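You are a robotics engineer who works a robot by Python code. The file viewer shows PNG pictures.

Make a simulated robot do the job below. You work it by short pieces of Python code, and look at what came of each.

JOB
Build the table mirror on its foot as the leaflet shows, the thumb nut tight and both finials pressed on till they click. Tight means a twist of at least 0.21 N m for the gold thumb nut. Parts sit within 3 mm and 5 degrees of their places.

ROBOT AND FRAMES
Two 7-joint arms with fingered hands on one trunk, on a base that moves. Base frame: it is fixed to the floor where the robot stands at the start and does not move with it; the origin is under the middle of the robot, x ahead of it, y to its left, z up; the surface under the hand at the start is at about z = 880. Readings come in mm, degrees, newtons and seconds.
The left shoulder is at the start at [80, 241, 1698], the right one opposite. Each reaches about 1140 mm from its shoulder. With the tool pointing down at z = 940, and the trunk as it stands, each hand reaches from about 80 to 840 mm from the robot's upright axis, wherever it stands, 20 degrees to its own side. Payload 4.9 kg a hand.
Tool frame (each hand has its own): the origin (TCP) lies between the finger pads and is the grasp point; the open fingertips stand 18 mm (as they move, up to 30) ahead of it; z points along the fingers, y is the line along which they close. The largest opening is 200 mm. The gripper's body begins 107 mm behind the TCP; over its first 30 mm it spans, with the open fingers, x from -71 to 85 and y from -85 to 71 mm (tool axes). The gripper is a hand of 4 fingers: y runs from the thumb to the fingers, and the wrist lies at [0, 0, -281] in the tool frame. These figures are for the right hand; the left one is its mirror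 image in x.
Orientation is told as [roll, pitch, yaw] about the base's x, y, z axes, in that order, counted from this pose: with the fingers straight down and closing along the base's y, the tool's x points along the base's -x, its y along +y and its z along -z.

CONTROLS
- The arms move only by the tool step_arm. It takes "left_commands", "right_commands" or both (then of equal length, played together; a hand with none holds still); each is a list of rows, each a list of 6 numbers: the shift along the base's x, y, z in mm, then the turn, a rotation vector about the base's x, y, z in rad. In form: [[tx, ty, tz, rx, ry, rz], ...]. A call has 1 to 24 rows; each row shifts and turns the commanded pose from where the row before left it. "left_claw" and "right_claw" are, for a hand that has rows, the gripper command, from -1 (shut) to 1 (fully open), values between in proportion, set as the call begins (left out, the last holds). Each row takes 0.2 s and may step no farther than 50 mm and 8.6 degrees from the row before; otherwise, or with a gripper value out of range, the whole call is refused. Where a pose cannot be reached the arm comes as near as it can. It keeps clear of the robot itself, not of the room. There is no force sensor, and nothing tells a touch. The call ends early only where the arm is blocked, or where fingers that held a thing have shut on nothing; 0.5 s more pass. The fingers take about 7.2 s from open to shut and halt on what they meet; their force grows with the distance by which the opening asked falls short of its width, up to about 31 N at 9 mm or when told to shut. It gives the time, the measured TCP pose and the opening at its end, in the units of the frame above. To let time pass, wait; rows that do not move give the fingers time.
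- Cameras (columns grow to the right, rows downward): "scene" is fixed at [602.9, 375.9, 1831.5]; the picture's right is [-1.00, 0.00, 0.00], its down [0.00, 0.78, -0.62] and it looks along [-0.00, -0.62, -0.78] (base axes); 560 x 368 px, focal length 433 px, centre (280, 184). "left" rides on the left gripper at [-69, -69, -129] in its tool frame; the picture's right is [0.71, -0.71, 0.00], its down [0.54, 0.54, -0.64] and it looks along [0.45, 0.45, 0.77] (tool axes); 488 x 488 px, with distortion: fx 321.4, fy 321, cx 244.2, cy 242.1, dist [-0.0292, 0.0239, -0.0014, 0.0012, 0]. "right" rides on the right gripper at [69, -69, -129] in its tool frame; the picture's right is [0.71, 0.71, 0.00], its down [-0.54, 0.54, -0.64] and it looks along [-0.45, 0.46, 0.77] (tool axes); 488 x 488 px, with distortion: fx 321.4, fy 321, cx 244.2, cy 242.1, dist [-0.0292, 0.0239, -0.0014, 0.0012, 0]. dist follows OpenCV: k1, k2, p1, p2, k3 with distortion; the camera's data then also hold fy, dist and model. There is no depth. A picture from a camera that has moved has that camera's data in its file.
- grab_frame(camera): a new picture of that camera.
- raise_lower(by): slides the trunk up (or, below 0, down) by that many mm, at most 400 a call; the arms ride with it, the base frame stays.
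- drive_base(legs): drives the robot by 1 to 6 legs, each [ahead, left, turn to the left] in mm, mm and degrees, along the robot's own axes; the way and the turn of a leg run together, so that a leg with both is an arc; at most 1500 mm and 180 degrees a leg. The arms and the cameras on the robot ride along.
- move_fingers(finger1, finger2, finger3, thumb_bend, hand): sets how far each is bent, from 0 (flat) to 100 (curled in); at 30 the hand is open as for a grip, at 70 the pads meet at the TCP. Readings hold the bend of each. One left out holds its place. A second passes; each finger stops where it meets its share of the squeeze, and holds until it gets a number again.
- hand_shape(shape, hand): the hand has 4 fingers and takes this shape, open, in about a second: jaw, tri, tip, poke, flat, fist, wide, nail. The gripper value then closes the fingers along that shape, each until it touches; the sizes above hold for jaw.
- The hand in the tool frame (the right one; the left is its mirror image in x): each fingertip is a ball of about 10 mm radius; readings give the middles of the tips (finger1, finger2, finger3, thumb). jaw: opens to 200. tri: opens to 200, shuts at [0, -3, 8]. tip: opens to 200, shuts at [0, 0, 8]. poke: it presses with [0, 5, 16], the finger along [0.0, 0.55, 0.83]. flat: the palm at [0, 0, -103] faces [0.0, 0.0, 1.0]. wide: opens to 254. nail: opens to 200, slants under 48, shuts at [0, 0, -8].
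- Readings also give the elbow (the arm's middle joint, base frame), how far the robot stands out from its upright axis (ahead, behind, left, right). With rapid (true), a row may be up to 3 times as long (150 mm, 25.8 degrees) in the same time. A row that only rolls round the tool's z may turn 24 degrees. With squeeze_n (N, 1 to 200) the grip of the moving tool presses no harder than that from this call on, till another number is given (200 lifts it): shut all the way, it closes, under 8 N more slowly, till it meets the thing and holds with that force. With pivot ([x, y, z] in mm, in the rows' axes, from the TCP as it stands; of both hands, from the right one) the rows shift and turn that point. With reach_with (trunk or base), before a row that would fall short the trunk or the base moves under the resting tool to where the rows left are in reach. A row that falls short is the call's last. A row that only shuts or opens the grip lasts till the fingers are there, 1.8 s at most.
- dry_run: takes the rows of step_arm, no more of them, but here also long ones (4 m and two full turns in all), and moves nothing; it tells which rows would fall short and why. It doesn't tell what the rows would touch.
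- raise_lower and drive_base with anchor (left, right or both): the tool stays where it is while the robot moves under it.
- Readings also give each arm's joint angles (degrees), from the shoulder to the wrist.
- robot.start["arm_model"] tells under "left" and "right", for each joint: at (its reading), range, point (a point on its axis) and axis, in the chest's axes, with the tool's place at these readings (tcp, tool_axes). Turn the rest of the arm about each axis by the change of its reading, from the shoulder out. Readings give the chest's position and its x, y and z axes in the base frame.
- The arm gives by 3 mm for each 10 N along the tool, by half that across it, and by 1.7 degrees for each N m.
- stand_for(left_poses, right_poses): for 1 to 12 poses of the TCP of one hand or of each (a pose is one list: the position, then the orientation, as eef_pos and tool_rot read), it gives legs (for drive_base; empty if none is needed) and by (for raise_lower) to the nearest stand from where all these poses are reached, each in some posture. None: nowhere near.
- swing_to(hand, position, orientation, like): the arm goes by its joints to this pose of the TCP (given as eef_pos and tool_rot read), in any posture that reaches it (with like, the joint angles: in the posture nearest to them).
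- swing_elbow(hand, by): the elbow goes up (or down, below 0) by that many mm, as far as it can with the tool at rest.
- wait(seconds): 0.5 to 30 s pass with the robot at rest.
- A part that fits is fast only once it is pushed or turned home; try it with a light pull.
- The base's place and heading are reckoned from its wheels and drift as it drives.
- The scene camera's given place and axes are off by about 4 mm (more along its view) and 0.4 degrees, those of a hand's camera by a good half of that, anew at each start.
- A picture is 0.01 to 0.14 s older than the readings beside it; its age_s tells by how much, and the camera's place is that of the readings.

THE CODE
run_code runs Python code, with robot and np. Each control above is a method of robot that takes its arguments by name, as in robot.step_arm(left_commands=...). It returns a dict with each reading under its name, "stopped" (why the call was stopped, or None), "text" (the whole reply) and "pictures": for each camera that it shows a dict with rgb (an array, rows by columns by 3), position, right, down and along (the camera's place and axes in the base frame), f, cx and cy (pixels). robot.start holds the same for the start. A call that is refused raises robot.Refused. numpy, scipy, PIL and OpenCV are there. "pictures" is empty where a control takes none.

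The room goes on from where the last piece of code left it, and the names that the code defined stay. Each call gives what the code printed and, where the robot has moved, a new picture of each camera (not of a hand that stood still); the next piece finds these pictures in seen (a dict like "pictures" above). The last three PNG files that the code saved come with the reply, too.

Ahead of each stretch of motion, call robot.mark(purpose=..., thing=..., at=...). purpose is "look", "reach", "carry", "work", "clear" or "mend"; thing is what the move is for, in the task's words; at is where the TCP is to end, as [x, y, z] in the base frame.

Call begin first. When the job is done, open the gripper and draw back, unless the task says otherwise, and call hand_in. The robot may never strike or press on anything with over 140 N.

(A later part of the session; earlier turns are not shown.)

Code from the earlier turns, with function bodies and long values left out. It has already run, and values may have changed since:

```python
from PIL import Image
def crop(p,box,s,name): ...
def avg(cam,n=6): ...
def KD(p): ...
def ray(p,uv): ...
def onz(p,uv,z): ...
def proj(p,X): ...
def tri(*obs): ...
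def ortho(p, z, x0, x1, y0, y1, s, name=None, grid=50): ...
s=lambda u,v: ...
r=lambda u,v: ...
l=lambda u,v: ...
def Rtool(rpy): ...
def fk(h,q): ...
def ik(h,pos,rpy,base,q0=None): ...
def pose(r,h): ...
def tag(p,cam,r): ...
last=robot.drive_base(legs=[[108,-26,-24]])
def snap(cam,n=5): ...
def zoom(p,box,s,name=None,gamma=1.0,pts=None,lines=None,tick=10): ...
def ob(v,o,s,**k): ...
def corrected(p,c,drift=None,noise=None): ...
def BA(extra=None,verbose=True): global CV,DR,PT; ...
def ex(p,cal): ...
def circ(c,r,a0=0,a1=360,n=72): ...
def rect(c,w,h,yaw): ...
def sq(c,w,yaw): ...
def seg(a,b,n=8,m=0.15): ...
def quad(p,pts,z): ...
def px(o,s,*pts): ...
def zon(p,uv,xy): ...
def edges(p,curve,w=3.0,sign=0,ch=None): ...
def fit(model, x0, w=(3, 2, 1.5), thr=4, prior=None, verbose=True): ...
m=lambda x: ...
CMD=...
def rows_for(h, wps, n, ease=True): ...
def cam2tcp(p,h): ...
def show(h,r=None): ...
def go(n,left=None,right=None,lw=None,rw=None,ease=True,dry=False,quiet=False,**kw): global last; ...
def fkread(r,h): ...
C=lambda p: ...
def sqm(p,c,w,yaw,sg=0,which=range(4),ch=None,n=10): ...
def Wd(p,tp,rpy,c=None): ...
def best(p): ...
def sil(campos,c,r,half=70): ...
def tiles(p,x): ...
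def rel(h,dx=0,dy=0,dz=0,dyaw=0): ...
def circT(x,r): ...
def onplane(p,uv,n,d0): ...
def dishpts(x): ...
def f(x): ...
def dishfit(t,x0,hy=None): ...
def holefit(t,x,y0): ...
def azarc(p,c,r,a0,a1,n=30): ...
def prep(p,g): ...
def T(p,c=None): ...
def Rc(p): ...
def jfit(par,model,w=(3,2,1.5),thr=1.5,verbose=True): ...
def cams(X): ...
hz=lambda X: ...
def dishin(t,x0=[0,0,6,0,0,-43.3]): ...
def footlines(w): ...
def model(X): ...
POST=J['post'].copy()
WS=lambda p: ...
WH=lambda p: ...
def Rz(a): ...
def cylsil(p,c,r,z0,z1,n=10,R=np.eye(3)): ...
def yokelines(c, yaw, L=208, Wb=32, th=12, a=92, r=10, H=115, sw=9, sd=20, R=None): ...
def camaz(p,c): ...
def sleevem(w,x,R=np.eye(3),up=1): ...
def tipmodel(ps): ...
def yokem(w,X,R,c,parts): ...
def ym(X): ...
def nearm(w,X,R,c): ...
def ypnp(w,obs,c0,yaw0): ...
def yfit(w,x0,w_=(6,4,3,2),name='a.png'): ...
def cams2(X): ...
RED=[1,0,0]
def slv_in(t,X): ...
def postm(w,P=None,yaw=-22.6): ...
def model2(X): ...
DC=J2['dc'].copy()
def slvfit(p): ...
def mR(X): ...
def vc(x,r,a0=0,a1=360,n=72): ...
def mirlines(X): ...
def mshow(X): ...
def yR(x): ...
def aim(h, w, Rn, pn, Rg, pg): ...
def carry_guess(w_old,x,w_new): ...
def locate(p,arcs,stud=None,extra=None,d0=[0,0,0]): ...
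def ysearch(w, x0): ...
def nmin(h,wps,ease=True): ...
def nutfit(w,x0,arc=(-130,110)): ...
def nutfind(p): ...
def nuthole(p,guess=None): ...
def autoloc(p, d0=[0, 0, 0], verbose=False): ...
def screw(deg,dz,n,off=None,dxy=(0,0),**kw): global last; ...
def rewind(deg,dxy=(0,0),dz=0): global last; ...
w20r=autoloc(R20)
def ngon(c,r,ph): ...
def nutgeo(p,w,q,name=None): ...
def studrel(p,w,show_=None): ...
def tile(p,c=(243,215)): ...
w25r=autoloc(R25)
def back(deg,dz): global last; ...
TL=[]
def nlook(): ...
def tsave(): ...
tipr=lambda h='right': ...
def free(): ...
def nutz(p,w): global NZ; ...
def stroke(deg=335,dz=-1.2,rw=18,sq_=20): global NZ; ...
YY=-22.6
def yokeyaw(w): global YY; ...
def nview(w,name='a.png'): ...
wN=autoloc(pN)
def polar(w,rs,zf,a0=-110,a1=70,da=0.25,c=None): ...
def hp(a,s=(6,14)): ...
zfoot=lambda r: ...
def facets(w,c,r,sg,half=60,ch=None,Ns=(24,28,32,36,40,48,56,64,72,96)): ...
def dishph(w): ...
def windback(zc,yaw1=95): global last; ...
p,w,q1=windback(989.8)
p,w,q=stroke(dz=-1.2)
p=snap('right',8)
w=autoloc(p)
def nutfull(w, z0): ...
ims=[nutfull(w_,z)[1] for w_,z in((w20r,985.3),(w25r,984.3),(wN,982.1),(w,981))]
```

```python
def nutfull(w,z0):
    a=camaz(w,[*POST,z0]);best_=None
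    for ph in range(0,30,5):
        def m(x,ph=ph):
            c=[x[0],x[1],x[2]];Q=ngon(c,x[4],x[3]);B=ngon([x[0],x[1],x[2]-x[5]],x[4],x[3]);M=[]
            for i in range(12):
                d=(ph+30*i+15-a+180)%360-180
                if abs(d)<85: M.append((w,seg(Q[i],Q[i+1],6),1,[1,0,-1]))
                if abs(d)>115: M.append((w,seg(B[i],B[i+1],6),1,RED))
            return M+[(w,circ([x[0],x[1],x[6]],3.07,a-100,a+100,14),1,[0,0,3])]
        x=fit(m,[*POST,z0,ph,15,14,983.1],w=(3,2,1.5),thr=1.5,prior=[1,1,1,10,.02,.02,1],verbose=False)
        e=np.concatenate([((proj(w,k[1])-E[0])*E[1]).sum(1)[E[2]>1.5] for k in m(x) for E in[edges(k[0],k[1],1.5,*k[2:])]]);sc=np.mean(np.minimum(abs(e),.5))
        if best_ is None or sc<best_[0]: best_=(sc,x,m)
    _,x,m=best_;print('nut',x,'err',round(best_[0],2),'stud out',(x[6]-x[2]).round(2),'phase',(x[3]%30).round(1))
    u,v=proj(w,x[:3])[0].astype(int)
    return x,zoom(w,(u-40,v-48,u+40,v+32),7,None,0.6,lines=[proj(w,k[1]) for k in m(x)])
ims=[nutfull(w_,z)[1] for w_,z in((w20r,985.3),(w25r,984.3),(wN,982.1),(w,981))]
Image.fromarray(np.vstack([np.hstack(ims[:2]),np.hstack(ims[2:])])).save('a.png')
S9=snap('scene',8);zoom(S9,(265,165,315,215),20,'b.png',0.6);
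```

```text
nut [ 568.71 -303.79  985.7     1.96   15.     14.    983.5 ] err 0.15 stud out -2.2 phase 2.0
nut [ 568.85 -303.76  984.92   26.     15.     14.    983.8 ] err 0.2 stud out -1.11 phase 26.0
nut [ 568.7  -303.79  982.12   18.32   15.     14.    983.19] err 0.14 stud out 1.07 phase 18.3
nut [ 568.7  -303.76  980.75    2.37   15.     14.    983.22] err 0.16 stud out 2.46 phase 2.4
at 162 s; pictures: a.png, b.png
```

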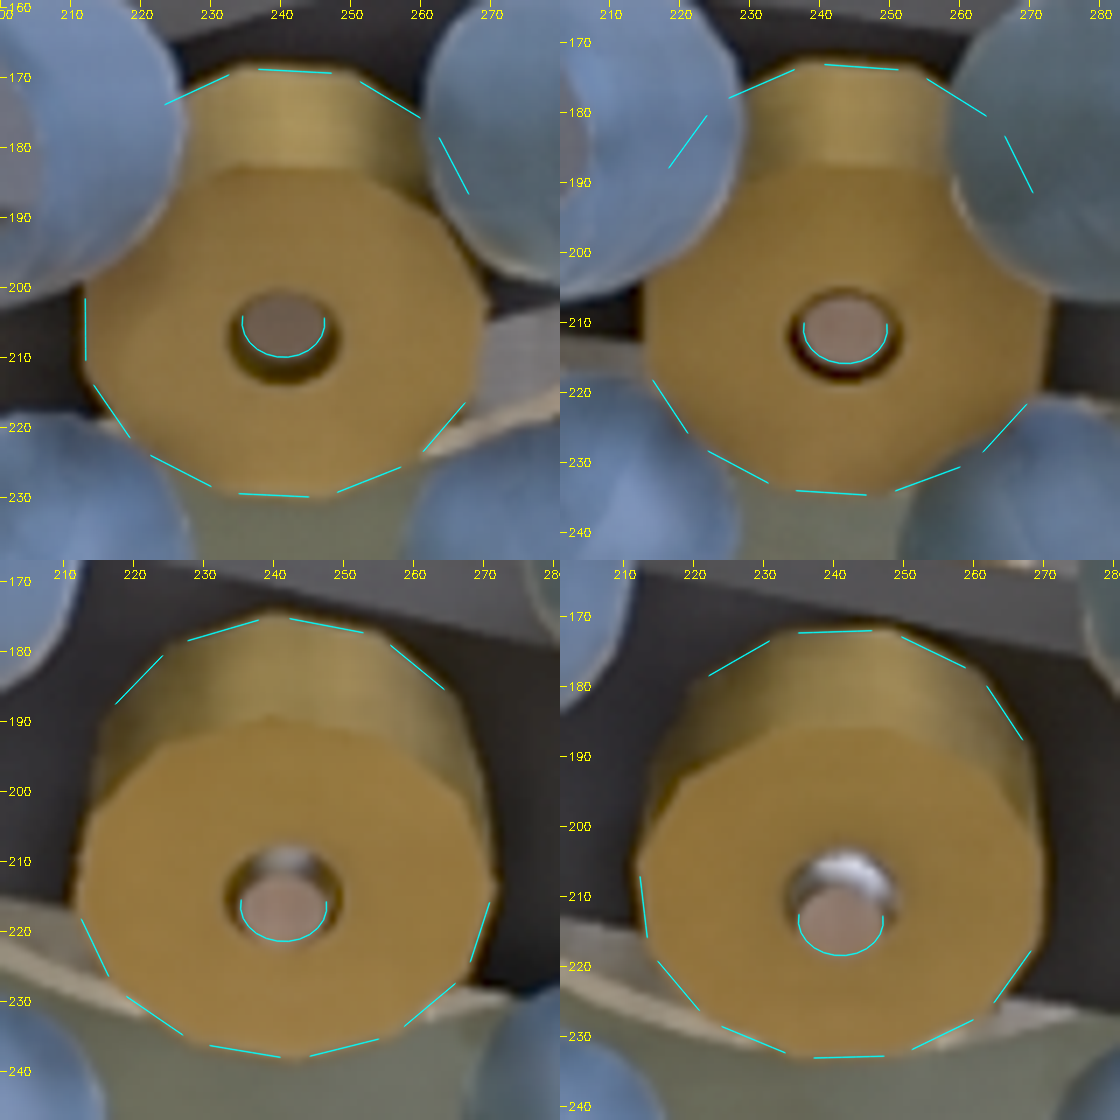

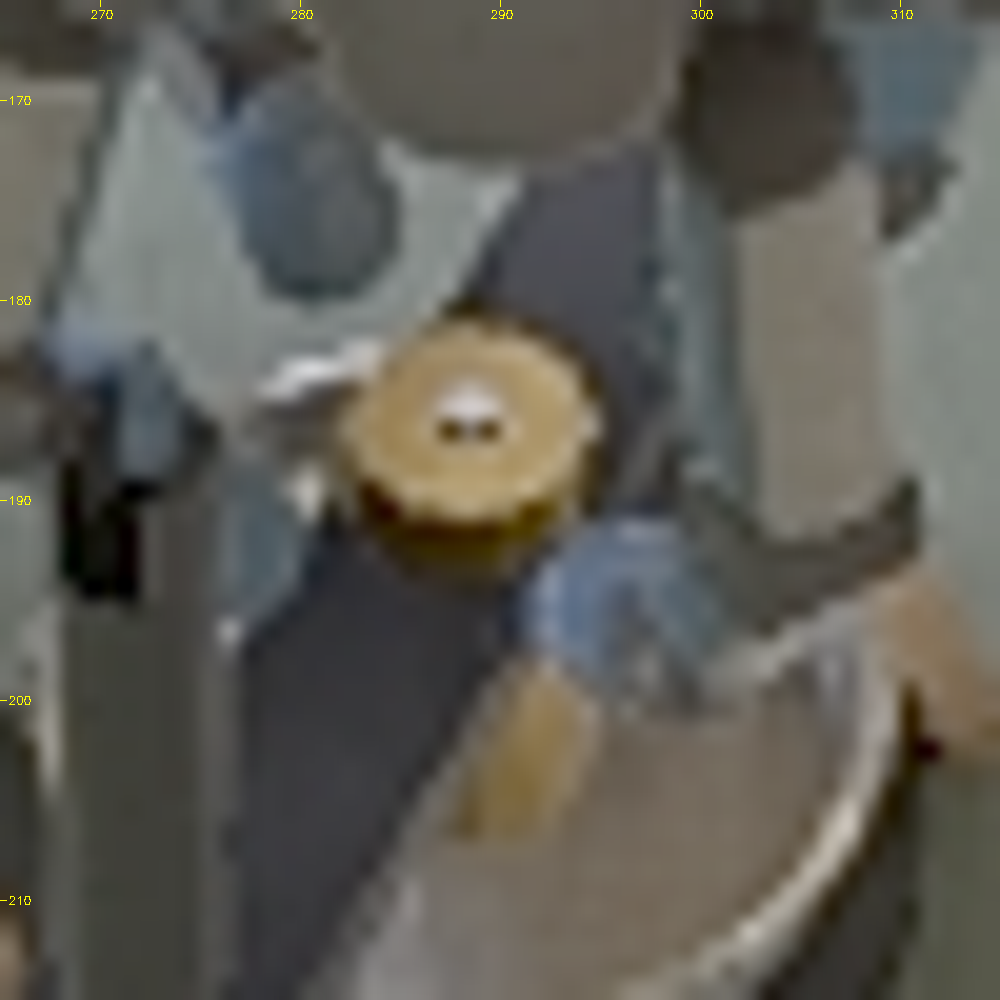

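```python
NZ=980.8
def twist():
    t=np.array(last['right_fingertips']);return np.array([t[0,1],-t[1,0],-t[2,1],t[3,0]])
def nlook():
    p=snap('right',3);w=autoloc(p);yokeyaw(w);TL.append(tile(p,(243,213)))
    lag=(best(p)[1][2]-CMD['right'][1][2]+180)%360-180;print('   LAG %.2f'%lag,'side give',twist(),'r',tipr(),'w',last['right_width']);return p,w,lag
go(2,right=[rel('right',0.3,0.5,9.5)],quiet=True)
x_,y_=CMD['right'][0][:2]
rows=[[0,0,0,0,0,float(np.radians(5))]]*2+[[0,0,0,0,0,float(np.radians(325/15))]]*15
last=robot.step_arm(right_commands=rows,right_claw=37/100-1);CMD['right'][1]=CMD['right'][1]+[0,0,335]
assert free() and not last['stopped']
go(2,right=[[x_,y_,989.6,95]],quiet=True)
p,w,lag=nlook();nutfull(w,980.8)
go(1,right=[],rw=22,squeeze_n=20)
p,w,lag=nlook();y0=YY
screw(-75,-0.2,5);p,w,lag=nlook()
for i in range(7):
    if abs(YY-y0)>2.5 or lag>0.5 or tipr().min()<17.5 or last['stopped']: break
    screw(-25,-0.1,3);p,w,lag=nlook()
tsave()
```

```text
tips [27.7  27.5  28.2  27.21] free True
hand at [ 567.99 -305.65  988.85] [ 0.02 -0.06 95.5 ] (readings [ 569.9  -304.27  989.25] ) minus cmd [-3.94 -1.8  -0.75]
yoke yaw -26.75
   LAG 0.50 side give [-0.2  0.3  0.4  0.6] r [27.7  27.5  28.2  27.21] w 37.3
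nut [ 568.58 -303.8   980.79    2.46   15.     14.    983.13] err 0.15 stud out 2.35 phase 2.5
right t 168.8 cmd [ 571.92 -303.85  989.6 ] [ 0.  0. 95.] | read [569.2, -303.6, 988.6] [-0.1, -0.1, 95.6] w 29.4
   tips [[19.6, 0.3, 6.1], [-0.2, 19.4, 5.9], [-21.6, -0.3, 6.5], [-0.3, -21.9, 7.4]] bend [67.0, 67.0, 66.0, 64.0] 
   q [43.1, 32.8, -98.8, 93.7, 32.2, -88.1, -153.2] elbow [200.9, -502.9, 1319.5] chest [106.0, -51.4, 1698.4]
hand at [ 568.19 -304.7   988.09] [-0.07 -0.12 95.53] (readings [ 569.89 -303.03  988.62] ) minus cmd [-3.74 -0.85 -1.51]
yoke yaw -26.78
   LAG 0.53 side give [ 0.3  0.2  0.3 -0.3] r [19.6 19.4 21.6 21.9] w 29.4
right t 170.3 cmd [ 571.92 -303.85  989.4 ] [ 0.  0. 20.] | read [569.1, -302.7, 986.7] [-0.1, 0.0, 20.2] w 29.3
   tips [[19.6, 0.3, 6.1], [-0.2, 19.4, 5.9], [-21.3, 0.9, 6.9], [0.4, -20.8, 5.8]] bend [67.0, 67.0, 66.0, 64.0] 
   q [42.2, 15.3, -80.2, 93.4, 15.1, -95.7, -95.0] elbow [162.9, -400.9, 1269.0] chest [105.8, -50.1, 1696.9]
hand at [ 567.96 -303.71  987.55] [-0.04  0.04 20.18] (readings [ 569.06 -302.29  987.46] ) minus cmd [-3.97  0.14 -1.85]
yoke yaw -27.49
   LAG 0.18 side give [ 0.3  0.2 -0.9  0.4] r [19.6  19.4  21.32 20.8 ] w 29.3
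right t 171.3 cmd [ 571.92 -303.85  989.3 ] [ 0.  0. -5.] | read [569.5, -302.6, 986.8] [-0.1, 0.2, -4.7] w 28.2
   tips [[19.6, 0.3, 6.1], [0.5, 20.7, 6.5], [-21.3, 0.9, 6.9], [-0.3, -21.5, 7.1]] bend [67.0, 67.0, 66.0, 65.0] 
   q [38.3, 12.2, -73.1, 93.2, 11.6, -96.7, -73.7] elbow [160.8, -376.7, 1265.6] chest [105.5, -49.9, 1696.9]
hand at [ 568.33 -303.67  987.83] [-0.09  0.18 -4.69] (readings [ 570.12 -302.85  988.41] ) minus cmd [-3.59  0.18 -1.47]
yoke yaw -28.24
   LAG 0.31 side give [ 0.3 -0.5 -0.9 -0.3] r [19.6  20.71 21.32 21.5 ] w 28.2
right t 172.3 cmd [ 571.92 -303.85  989.2 ] [  0.   0. -30.] | read [568.8, -302.1, 988.2] [-0.4, 0.2, -29.6] w 28.2
   tips [[20.7, 0.5, 5.8], [0.5, 20.7, 6.5], [-21.3, 0.9, 6.9], [-0.3, -21.5, 7.1]] bend [66.0, 67.0, 66.0, 64.0] 
   q [34.2, 10.2, -66.9, 93.1, 9.2, -97.3, -51.0] elbow [156.9, -361.9, 1258.0] chest [106.2, -49.7, 1696.8]
hand at [ 568.45 -303.6   987.92] [ -0.34   0.17 -29.6 ] (readings [ 569.54 -301.69  988.64] ) minus cmd [-3.48  0.25 -1.28]
yoke yaw -29.51
   LAG 0.40 side give [ 0.5 -0.5 -0.9 -0.3] r [20.71 20.71 21.32 21.5 ] w 28.2
at 172 s; pictures: scene, right, a.png
```

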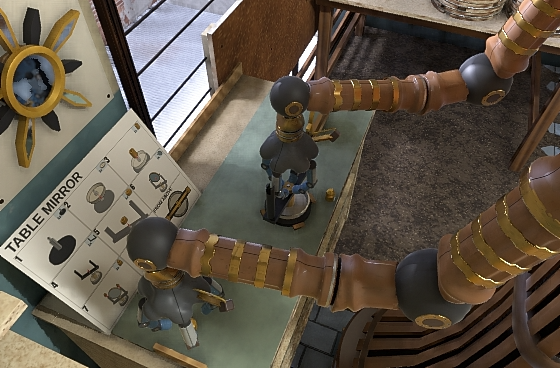

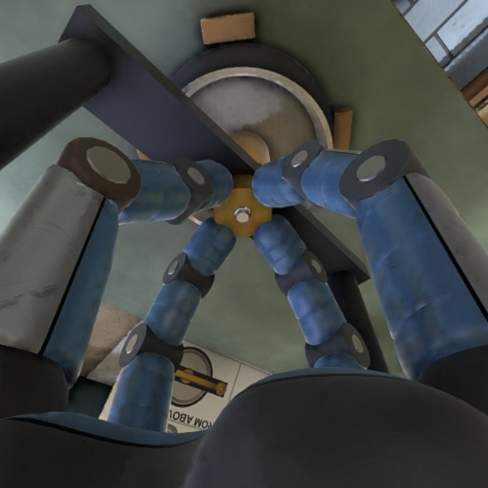

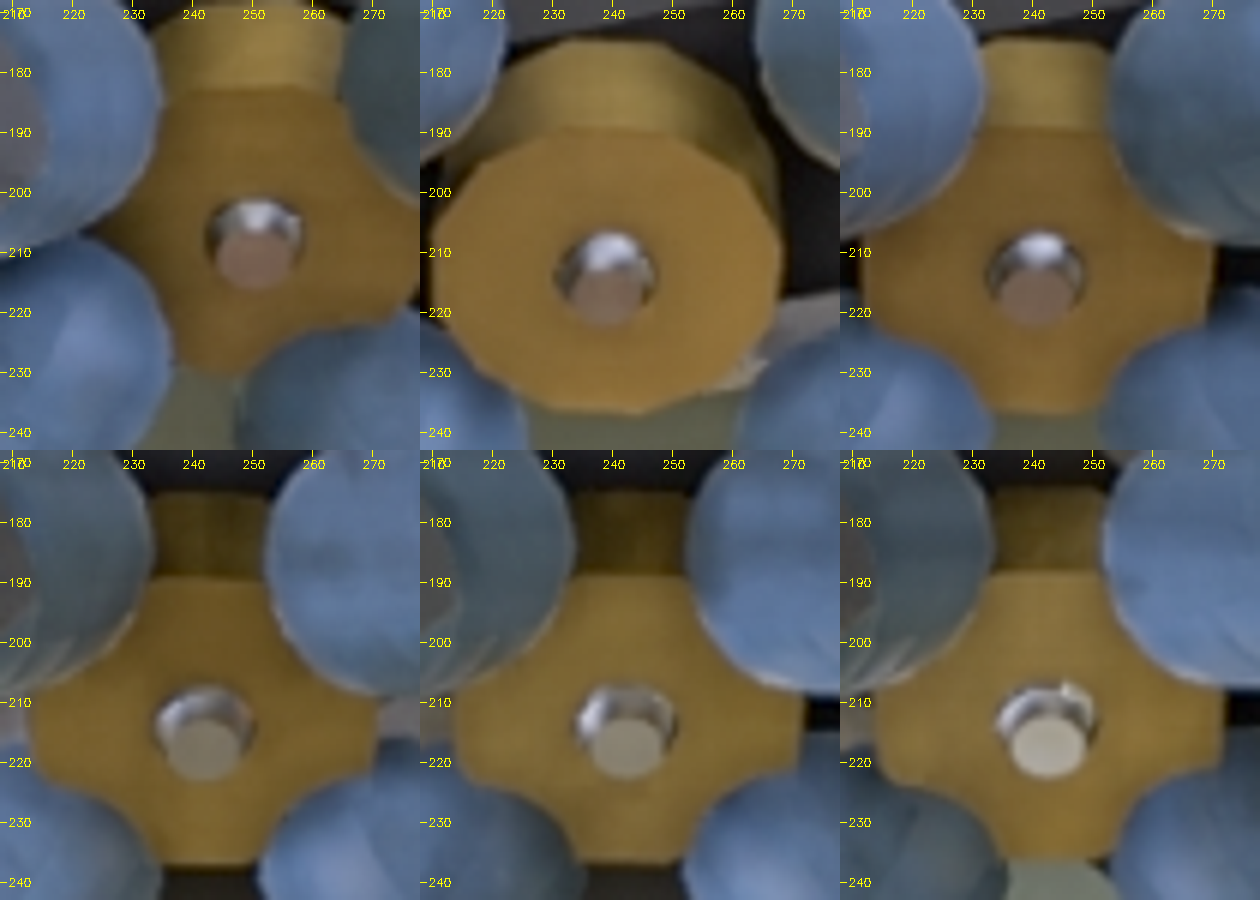

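```python
dishph(w)
screw(-2,-6,3);p,w,lag=nlook();dishph(w)
for i in range(5):
    y0=YY
    screw(-12,0,2);p,w,lag=nlook();dishph(w)
    if abs(YY-y0)>3 or lag>0.8 or tipr().min()<17.5 or last['stopped']: break
tsave();nview(w,'b.png')
```

```text
dish phase -1.2 (0.08)
right t 173.0 cmd [ 571.92 -303.85  983.2 ] [  0.   0. -32.] | read [570.5, -303.2, 987.5] [-0.2, 0.1, -31.3] w 28.4
   tips [[20.7, 0.5, 5.8], [0.5, 20.7, 5.6], [-21.3, 0.9, 6.9], [-0.3, -21.5, 7.1]] bend [67.0, 67.0, 66.0, 64.0] 
   q [34.0, 10.0, -66.5, 92.9, 9.1, -96.8, -49.5] elbow [157.0, -362.7, 1260.1] chest [104.3, -49.2, 1699.1]
hand at [ 568.66 -303.46  986.95] [ -0.22   0.08 -31.3 ] (readings [ 570.1  -303.01  987.71] ) minus cmd [-3.26  0.39  3.75]
yoke yaw -29.55
   LAG 0.70 side give [ 0.5 -0.5 -0.9 -0.3] r [20.71 20.71 21.32 21.5 ] w 28.4
dish phase -1.5 (0.04)
right t 173.8 cmd [ 571.92 -303.85  983.2 ] [  0.   0. -44.] | read [570.7, -303.0, 987.2] [-0.4, 0.1, -43.5] w 29.8
   tips [[20.7, 0.5, 5.8], [1.6, 20.3, 5.1], [-19.8, 1.3, 6.2], [-0.1, -21.1, 5.6]] bend [67.0, 67.0, 66.0, 64.0] 
   q [31.8, 9.7, -63.9, 92.6, 8.6, -97.1, -37.9] elbow [157.4, -356.1, 1259.5] chest [104.2, -49.1, 1698.9]
hand at [ 568.77 -303.25  986.54] [ -0.34   0.06 -43.4 ] (readings [ 571.53 -302.12  987.46] ) minus cmd [-3.15  0.6   3.34]
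yoke yaw -30.25
   LAG 0.60 side give [ 0.5 -1.6 -1.3 -0.1] r [20.71 20.36 19.84 21.1 ] w 29.8
dish phase -0.8 (0.02)
right t 174.6 cmd [ 571.92 -303.85  983.2 ] [  0.   0. -56.] | read [570.9, -303.1, 987.3] [-0.3, 0.2, -55.4] w 29.8
   tips [[20.7, 0.5, 5.8], [0.7, 19.3, 5.9], [-19.8, 1.3, 6.2], [-0.1, -21.1, 5.6]] bend [67.0, 67.0, 66.0, 64.0] 
   q [30.1, 9.2, -61.4, 92.7, 8.1, -97.2, -26.6] elbow [157.9, -354.9, 1259.6] chest [104.4, -49.2, 1698.9]
hand at [ 568.89 -303.29  986.96] [ -0.28   0.16 -55.43] (readings [ 570.97 -302.3   988.18] ) minus cmd [-3.03  0.56  3.76]
yoke yaw -30.41
   LAG 0.57 side give [ 0.5 -0.7 -1.3 -0.1] r [20.71 19.31 19.84 21.1 ] w 29.8
dish phase -0.5 (0.03)
right t 175.5 cmd [ 571.92 -303.85  983.2 ] [  0.   0. -68.] | read [570.3, -302.2, 986.0] [-0.2, 0.1, -67.4] w 30.0
   tips [[21.3, -1.0, 5.7], [0.7, 19.3, 5.9], [-20.9, 0.9, 6.7], [0.3, -21.1, 6.7]] bend [67.0, 67.0, 66.0, 64.0] 
   q [28.5, 8.6, -59.2, 92.7, 7.5, -97.2, -15.4] elbow [158.6, -349.6, 1261.2] chest [104.5, -49.2, 1698.9]
hand at [ 569.1  -303.29  986.82] [ -0.23   0.07 -67.32] (readings [ 570.86 -301.79  986.81] ) minus cmd [-2.82  0.56  3.62]
yoke yaw -30.88
   LAG 0.68 side give [-1.  -0.7 -0.9  0.3] r [21.32 19.31 20.92 21.1 ] w 30.0
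dish phase -0.6 (0.05)
right t 176.4 cmd [ 571.92 -303.85  983.2 ] [  0.   0. -80.] | read [570.2, -302.3, 985.9] [-0.4, 0.1, -78.8] w 29.9
   tips [[21.3, -1.0, 5.7], [0.7, 19.3, 5.9], [-20.8, 0.8, 5.7], [0.7, -21.1, 6.0]] bend [67.0, 67.0, 66.0, 64.0] 
   q [26.8, 8.3, -57.2, 92.7, 7.1, -97.4, -4.3] elbow [155.6, -348.1, 1259.5] chest [103.8, -49.7, 1697.8]
hand at [ 568.99 -303.43  986.88] [ -0.36   0.11 -78.82] (readings [ 570.54 -302.21  987.33] ) minus cmd [-2.93  0.42  3.68]
yoke yaw -30.6
   LAG 1.18 side give [-1.  -0.7 -0.8  0.7] r [21.32 19.31 20.82 21.11] w 29.9
dish phase -1.0 (0.05)
at 176 s; pictures: scene, right, a.png, b.png
```

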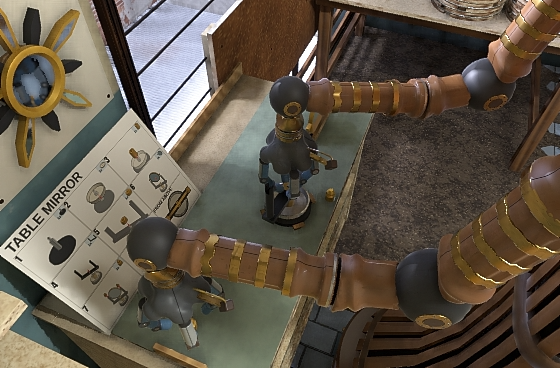

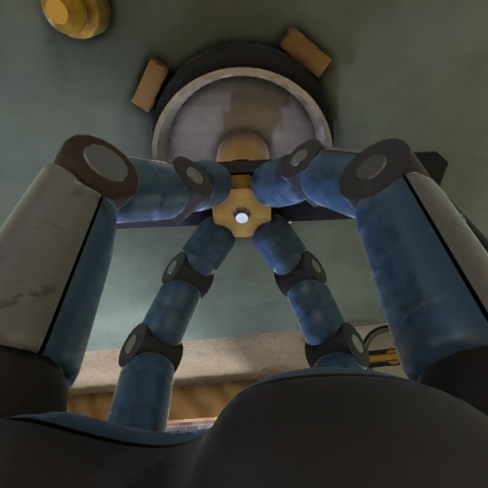

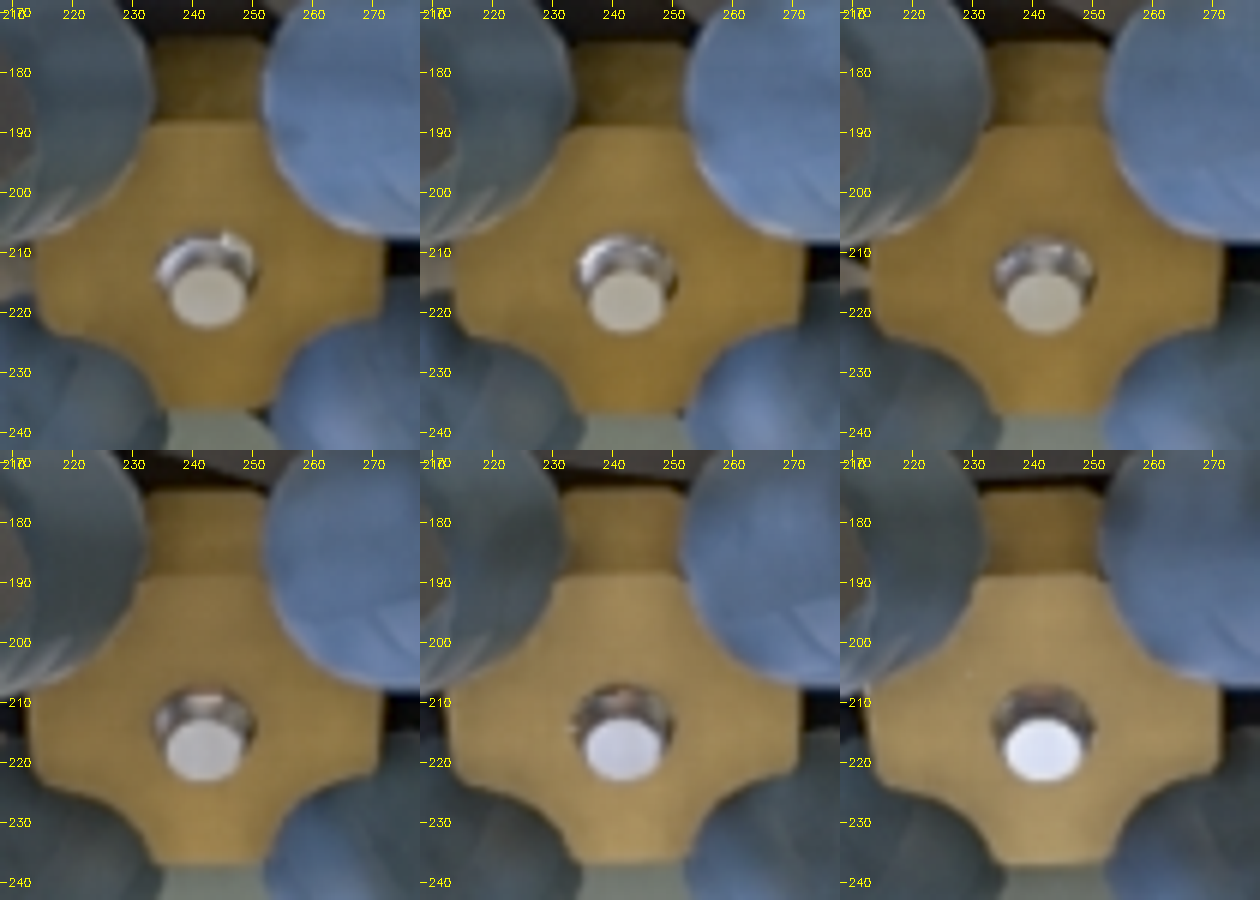

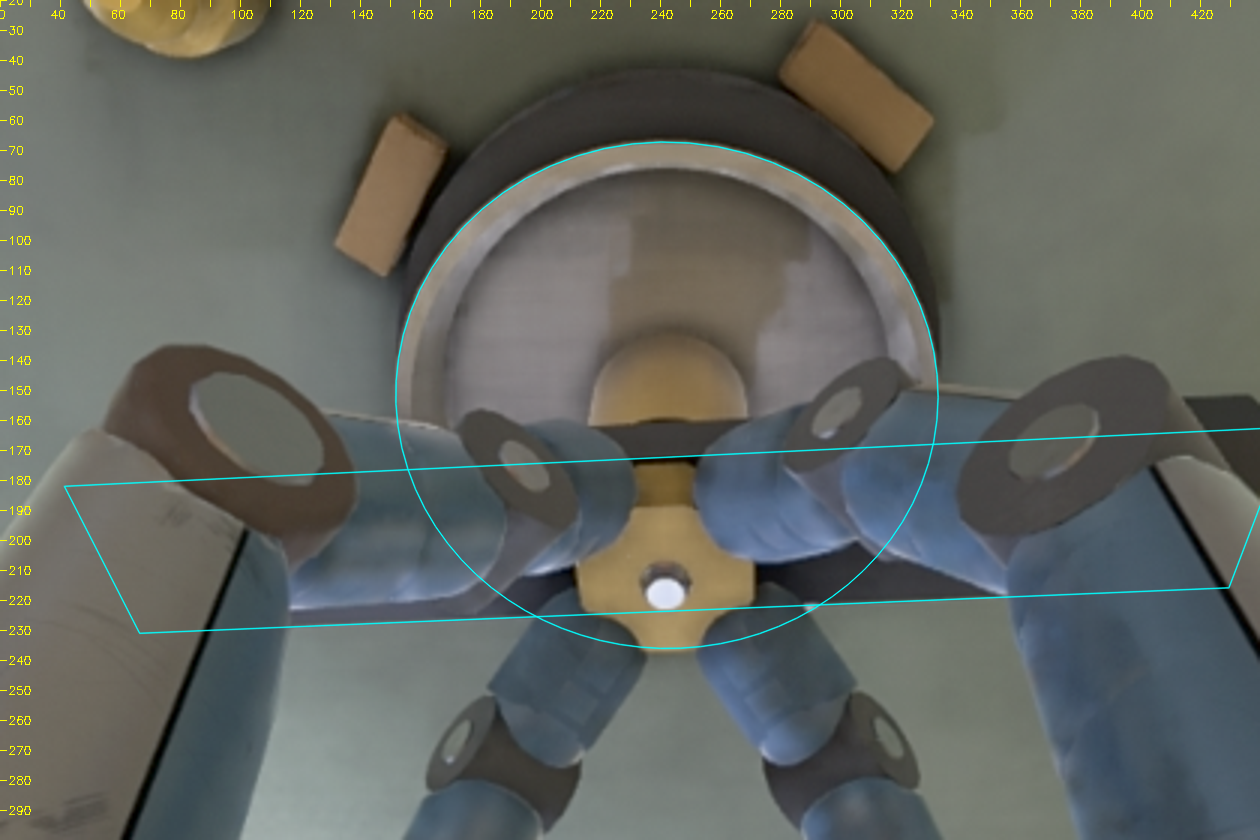

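```python
def nutang(w):
    a=camaz(w,[*POST,980]);best_=None
    def m(x):
        Q=ngon([x[0],x[1],980.1],15,a+x[2]-15);B=ngon([x[0],x[1],966.1],15,a+x[2]-15)
        return [(w,seg(Q[i],Q[i+1],12,.2),1,RED) for i in(0,3,9)]+[(w,seg(B[6],B[7],12,.2),1,RED),(w,seg(Q[6],Q[7],12,.2),1,RED)]
    x=fit(m,[*POST,0],w=(3,2,1.5),thr=2,verbose=False);print('   nut vs camera %.1f, in base %.1f'%(x[2],a+x[2]))
nutang(w)
for i in range(4):
    y0=YY
    screw(-6,0,2);p,w,lag=nlook();nutang(w)
    if abs(YY-y0)>3 or twist()[:3].mean()<-2.2 or tipr().min()<17.5 or last['stopped']: break
tsave();nview(w,'b.png')
```

```text
nut vs camera 3.2, in base -31.6
right t 177.3 cmd [ 571.92 -303.85  983.2 ] [  0.   0. -86.] | read [570.2, -302.5, 986.0] [-0.3, 0.1, -84.7] w 29.7
   tips [[21.3, -1.0, 5.7], [0.7, 19.3, 5.9], [-20.8, 0.8, 5.7], [0.7, -21.1, 6.0]] bend [67.0, 67.0, 66.0, 64.0] 
   q [26.2, 8.0, -56.2, 92.8, 6.8, -97.4, 1.3] elbow [153.6, -344.1, 1257.7] chest [103.8, -49.4, 1697.8]
hand at [ 568.89 -303.6   986.83] [ -0.26   0.12 -84.73] (readings [ 570.59 -301.91  986.58] ) minus cmd [-3.03  0.25  3.63]
yoke yaw -30.46
   LAG 1.27 side give [-1.  -0.7 -0.8  0.7] r [21.32 19.31 20.82 21.11] w 29.7
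   nut vs camera 4.6, in base -35.9
right t 178.2 cmd [ 571.92 -303.85  983.2 ] [  0.   0. -92.] | read [570.3, -302.6, 986.0] [-0.3, 0.3, -90.3] w 29.7
   tips [[21.3, -1.0, 5.7], [0.7, 19.3, 5.9], [-21.6, 1.6, 6.8], [0.7, -21.1, 6.0]] bend [66.0, 67.0, 66.0, 64.0] 
   q [25.5, 7.9, -55.3, 92.8, 6.7, -97.4, 6.7] elbow [153.0, -344.4, 1257.9] chest [103.8, -49.4, 1697.8]
hand at [ 569.03 -303.68  986.93] [ -0.27   0.22 -90.3 ] (readings [ 570.96 -302.12  986.47] ) minus cmd [-2.9   0.17  3.73]
yoke yaw -30.55
   LAG 1.70 side give [-1.  -0.7 -1.6  0.7] r [21.32 19.31 21.66 21.11] w 29.7
   nut vs camera 5.1, in base -40.9
right t 179.1 cmd [ 571.92 -303.85  983.2 ] [  0.   0. -98.] | read [570.2, -302.7, 986.0] [-0.2, -0.1, -96.5] w 29.7
   tips [[21.3, -1.0, 5.7], [0.7, 19.3, 5.9], [-20.1, 0.9, 6.7], [0.7, -21.1, 6.0]] bend [66.0, 67.0, 66.0, 64.0] 
   q [24.7, 7.7, -54.3, 92.8, 6.2, -97.4, 12.7] elbow [152.0, -343.4, 1257.1] chest [103.7, -49.4, 1697.7]
hand at [ 568.97 -303.73  986.99] [ -0.17  -0.07 -96.54] (readings [ 570.7  -302.25  986.74] ) minus cmd [-2.96  0.12  3.79]
yoke yaw -30.79
   LAG 1.46 side give [-1.  -0.7 -0.9  0.7] r [21.32 19.31 20.12 21.11] w 29.7
   nut vs camera 6.3, in base -46.1
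right t 180.0 cmd [ 571.92 -303.85  983.2 ] [   0.    0. -104.] | read [571.1, -303.7, 985.9] [-0.2, 0.1, -102.2] w 29.7
   tips [[21.3, -1.0, 5.7], [0.7, 19.3, 5.9], [-20.1, 0.9, 6.7], [0.2, -21.4, 7.0]] bend [66.0, 67.0, 66.0, 64.0] 
   q [24.1, 7.4, -53.4, 92.9, 6.1, -97.3, 18.0] elbow [155.2, -340.0, 1257.4] chest [103.7, -49.5, 1697.7]
hand at [ 568.97 -303.96  986.94] [  -0.18    0.11 -102.25] (readings [ 571.42 -303.23  986.78] ) minus cmd [-2.95 -0.11  3.74]
yoke yaw -30.84
   LAG 1.75 side give [-1.  -0.7 -0.9  0.2] r [21.32 19.31 20.12 21.4 ] w 29.7
   nut vs camera 7.6, in base -50.3
at 180 s; pictures: scene, right, a.png, b.png
```

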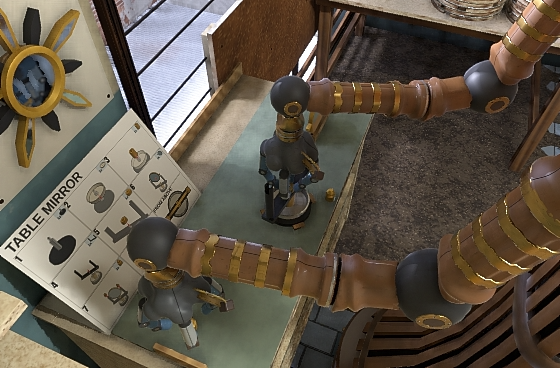

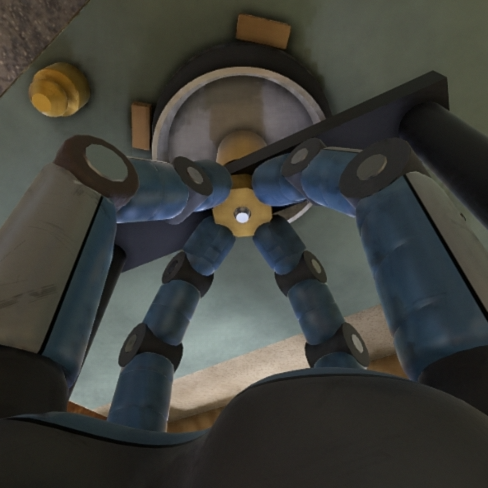

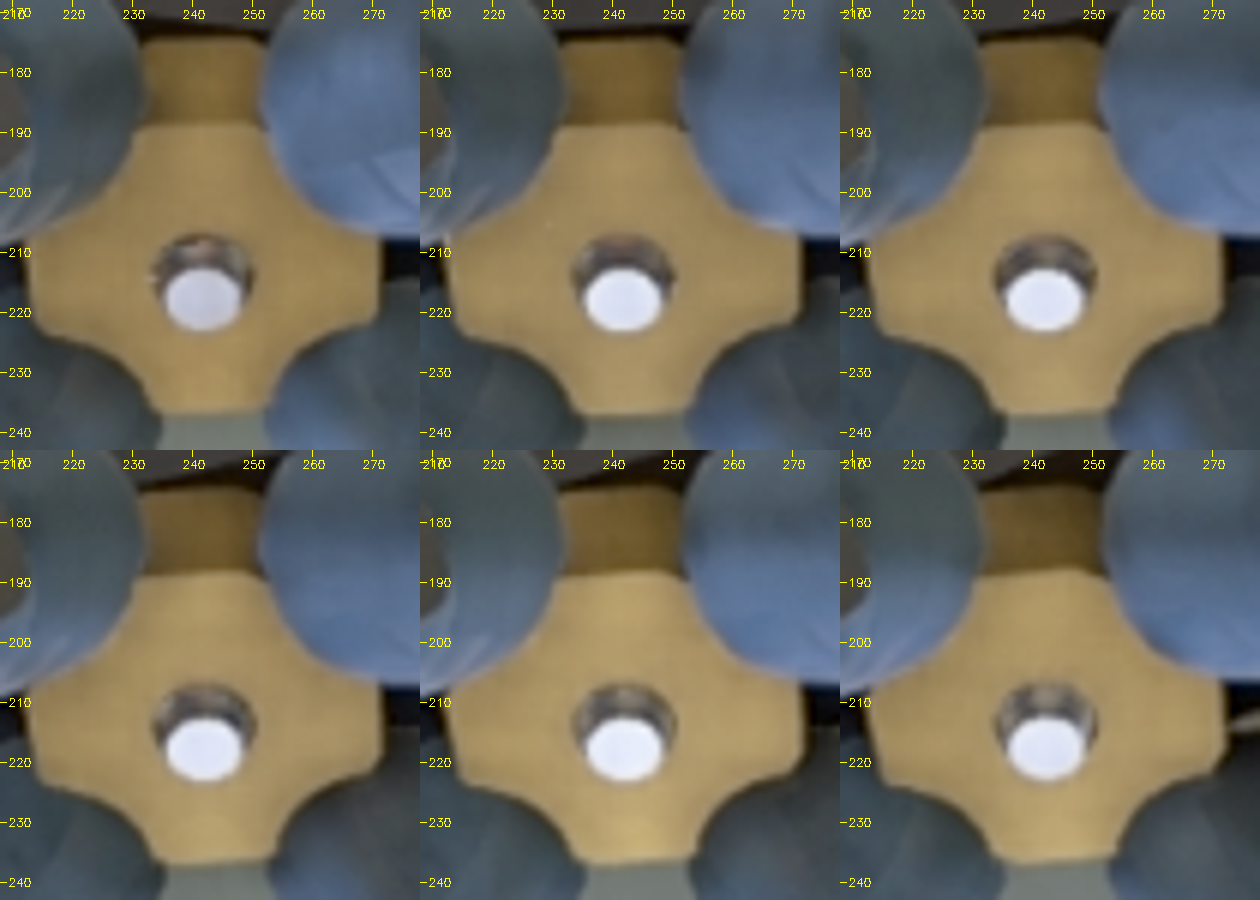

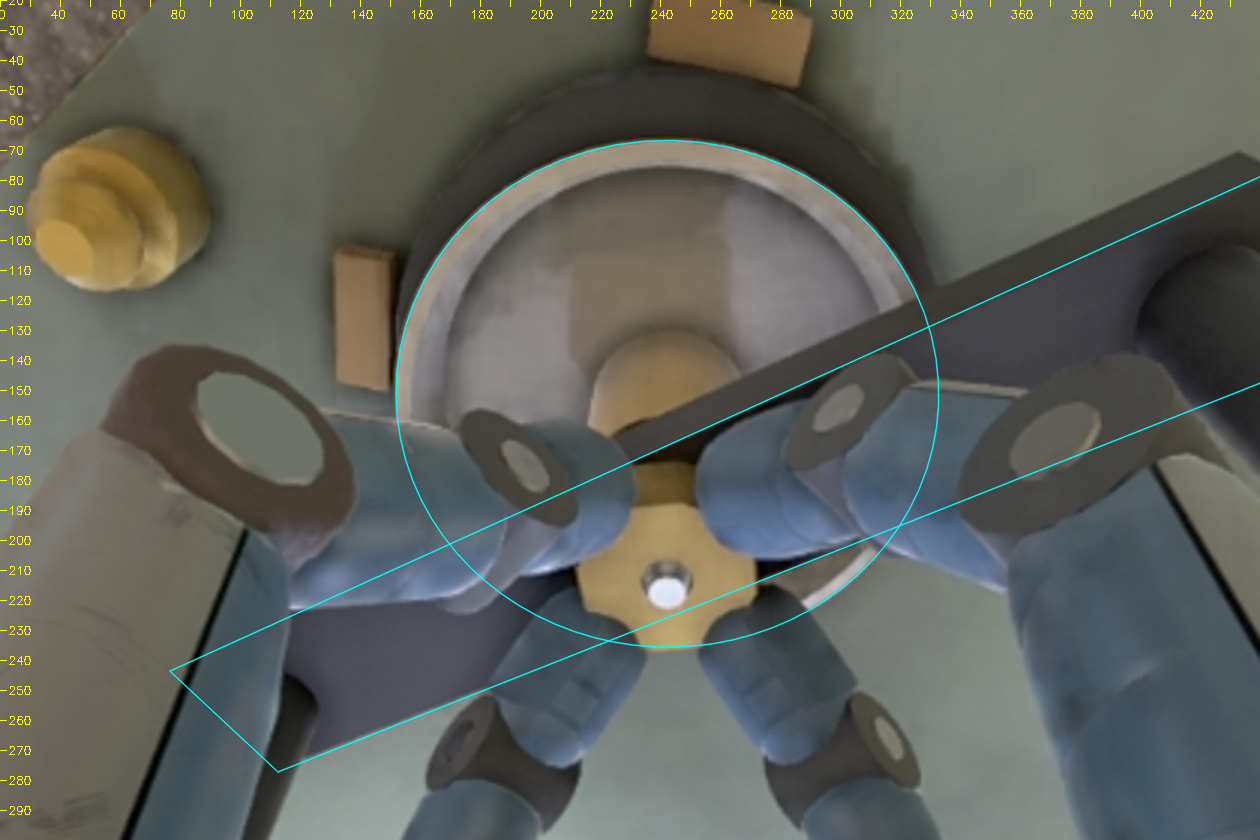

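```python
def dishph(w):
    v=facets(w,DC,56.18,1,68,None,(64,))[64];ph=np.degrees(np.angle(v))/64;y=(ph-2.8125+25.5+2.8125)%5.625-2.8125-25.5
    print('   dish yaw %.1f (amp %.2f)  yoke minus dish %.1f'%(y,abs(v),YY-y));return y
p=snap('right',10);w=autoloc(p);dishph(w)
robot.mark(purpose='mend',thing='yoke',at=[570,-302.7,988])
screw(50,0,5);p,w,lag=nlook();dishph(w)
screw(55,4.2,4);p,w,lag=nlook();dishph(w);nutang(w);nview(w,'b.png')
```

```text
hand at [ 568.97 -303.96  986.95] [  -0.18    0.11 -102.25] (readings [ 571.42 -303.23  986.78] ) minus cmd [-2.95 -0.11  3.75]
   dish yaw -26.4 (amp 0.07)  yoke minus dish -4.5
right t 181.5 cmd [ 571.92 -303.85  983.2 ] [  0.   0. -54.] | read [569.8, -304.0, 985.1] [-0.4, 0.2, -54.2] w 30.1
   tips [[19.1, 10.1, 4.9], [-9.0, 19.2, 5.7], [-16.9, -9.7, 4.5], [-0.2, -19.5, 6.0]] bend [68.0, 68.0, 68.0, 64.0] 
   q [29.9, 9.1, -61.2, 92.5, 8.0, -97.1, -28.0] elbow [157.5, -356.6, 1256.6] chest [105.5, -50.1, 1698.3]
hand at [ 568.33 -304.67  985.55] [ -0.4    0.23 -54.16] (readings [ 570.63 -304.02  985.8 ] ) minus cmd [-3.6  -0.82  2.35]
yoke yaw -30.8
   LAG -0.16 side give [10.1  9.   9.7 -0.2] r [21.61 21.2  19.49 19.5 ] w 30.1
   dish yaw -26.2 (amp 0.05)  yoke minus dish -4.6
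right t 182.9 cmd [ 571.92 -303.85  987.4 ] [0. 0. 1.] | read [570.5, -300.5, 987.4] [0.0, -0.1, 0.9] w 30.3
   tips [[19.3, 8.9, 5.0], [5.8, 17.5, 5.2], [-8.1, 14.5, -0.3], [0.1, -23.6, 6.3]] bend [67.0, 68.0, 73.0, 63.0] 
   q [38.5, 12.0, -73.4, 93.3, 11.4, -96.4, -79.1] elbow [156.6, -377.7, 1265.7] chest [105.9, -48.0, 1697.5]
hand at [ 571.07 -300.05  987.87] [-0.01 -0.16  0.98] (readings [ 570.16 -299.43  987.93] ) minus cmd [-0.85  3.8   0.47]
yoke yaw -2.93
   LAG -0.02 side give [  8.9  -5.8 -14.5   0.1] r [21.25 18.44 16.61 23.6 ] w 30.3
   dish yaw -28.3 (amp 0.04)  yoke minus dish 25.4
   nut vs camera 4.4, in base 49.2
at 183 s; pictures: scene, right, b.png
```

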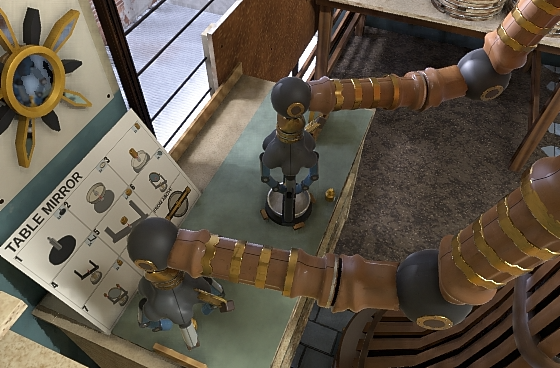

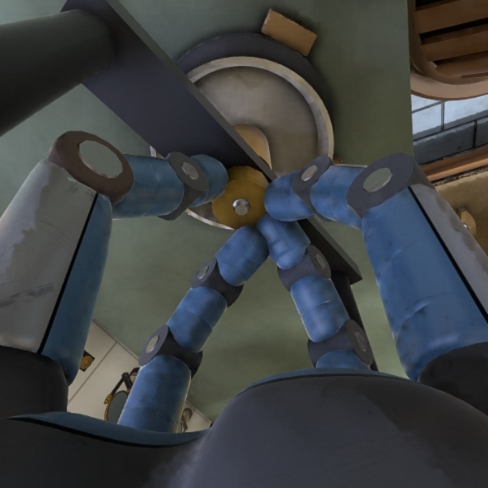

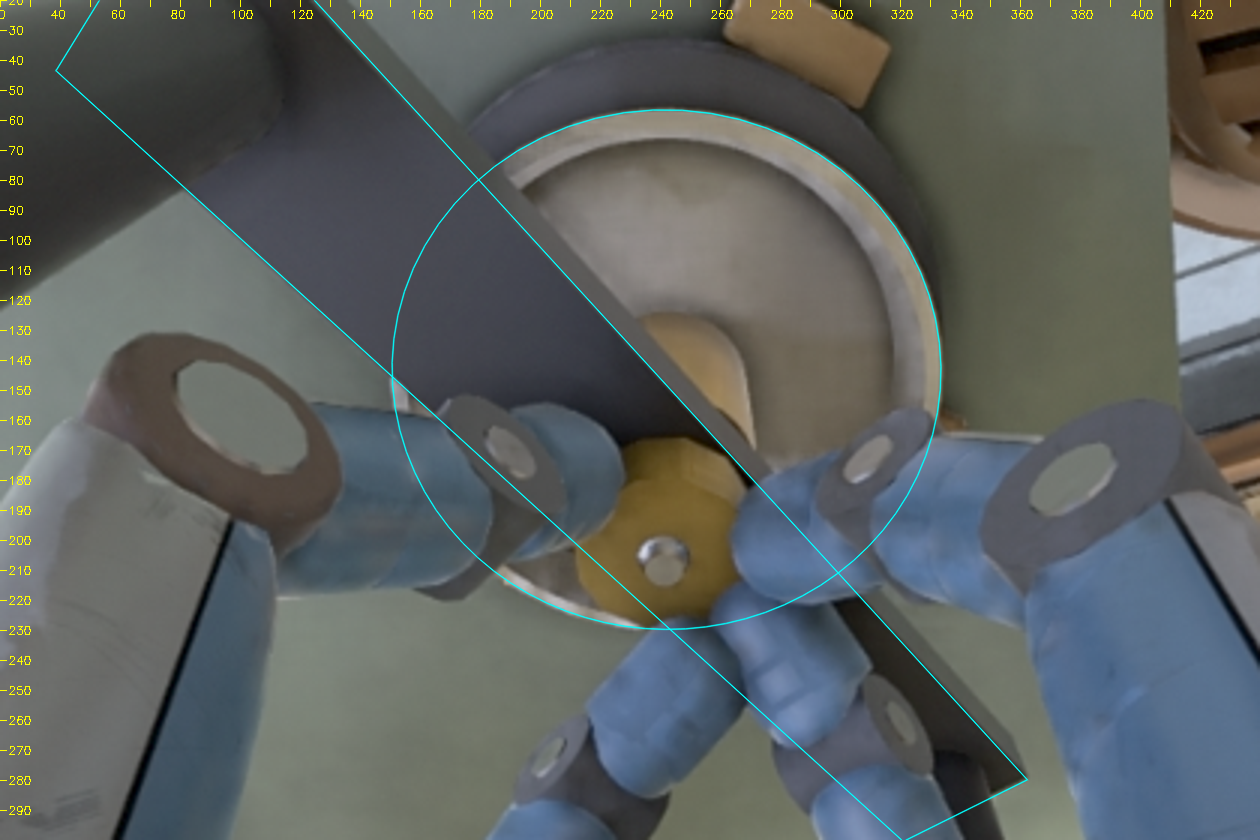

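```python
go(1,right=[],rw=40,squeeze_n=1)
go(4,right=[rel('right',0,0,13)]);free()
def yokeyaw(w):
    global YY
    def m(x):
        Q=rect([*POST,966],32.3,208,x[0]);B=rect([*POST,954],32.3,208,x[0]);s_=(w['position']-[*POST,0])@(Rz(x[0])@[1,0,0])>0
        return [(w,seg(B[3],B[4],40,.03) if s_ else seg(B[1],B[2],40,.03),-1),(w,seg(Q[1],Q[2],40,.03) if s_ else seg(Q[3],Q[4],40,.03),-1)]
    ys=np.arange(-70,30,.5);sc=[sum(np.minimum(edges(k[0],k[1],1.5,-1)[2],15).clip(0).sum() for k in m([y])) for y in ys]
    YY=fit(m,[ys[np.argmax(sc)]],w=(3,2),thr=4,verbose=False)[0];print('yoke yaw',YY.round(2));return YY
p=snap('right',10);w=autoloc(p);yokeyaw(w);dishph(w);nview(w,'b.png')
x,im=nutfull(w,980.1);Image.fromarray(im).save('a.png');print('nut vertex minus yoke',(x[3]-YY)%30,'when tight',(-50.3-15+30.8)%30)
```

```text
right t 184.2 cmd [ 571.92 -303.85  987.4 ] [0. 0. 1.] | read [570.6, -302.9, 987.8] [-0.1, 0.0, 1.4] w 39.6
   tips [[24.5, 7.8, 5.7], [5.2, 23.9, 4.7], [-12.3, 13.5, -0.6], [-0.2, -27.7, 6.9]] bend [65.0, 66.0, 72.0, 62.0] 
   q [38.8, 12.2, -73.5, 93.3, 11.5, -96.4, -79.8] elbow [156.8, -376.3, 1262.1] chest [105.0, -50.5, 1697.8]
right t 185.6 cmd [ 571.92 -303.85 1000.4 ] [0. 0. 1.] | read [570.9, -301.8, 1000.6] [-0.3, -0.2, 1.5] w 38.0
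   tips [[29.6, 1.3, 8.1], [0.6, 27.9, 7.5], [-27.0, 2.0, 7.6], [0.2, -28.7, 7.6]] bend [63.0, 63.0, 63.0, 62.0] 
   q [39.4, 12.8, -74.5, 94.9, 12.2, -98.0, -78.9] elbow [159.4, -382.5, 1265.2] chest [104.9, -50.4, 1698.2]
tips [29.63 27.91 27.07 28.7 ] free True
hand at [ 571.48 -303.09 1001.07] [-0.22 -0.18  1.44] (readings [ 571.63 -301.73 1001.2 ] ) minus cmd [-0.45  0.76  0.67]
yoke yaw -2.63
   dish yaw -23.3 (amp 0.05)  yoke minus dish 20.7
nut [ 568.32 -303.5   980.49    3.55   15.     14.    983.18] err 0.15 stud out 2.69 phase 3.5
nut vertex minus yoke 6.176926620740296 when tight 25.5
at 186 s; pictures: scene, right, b.png, a.png
```

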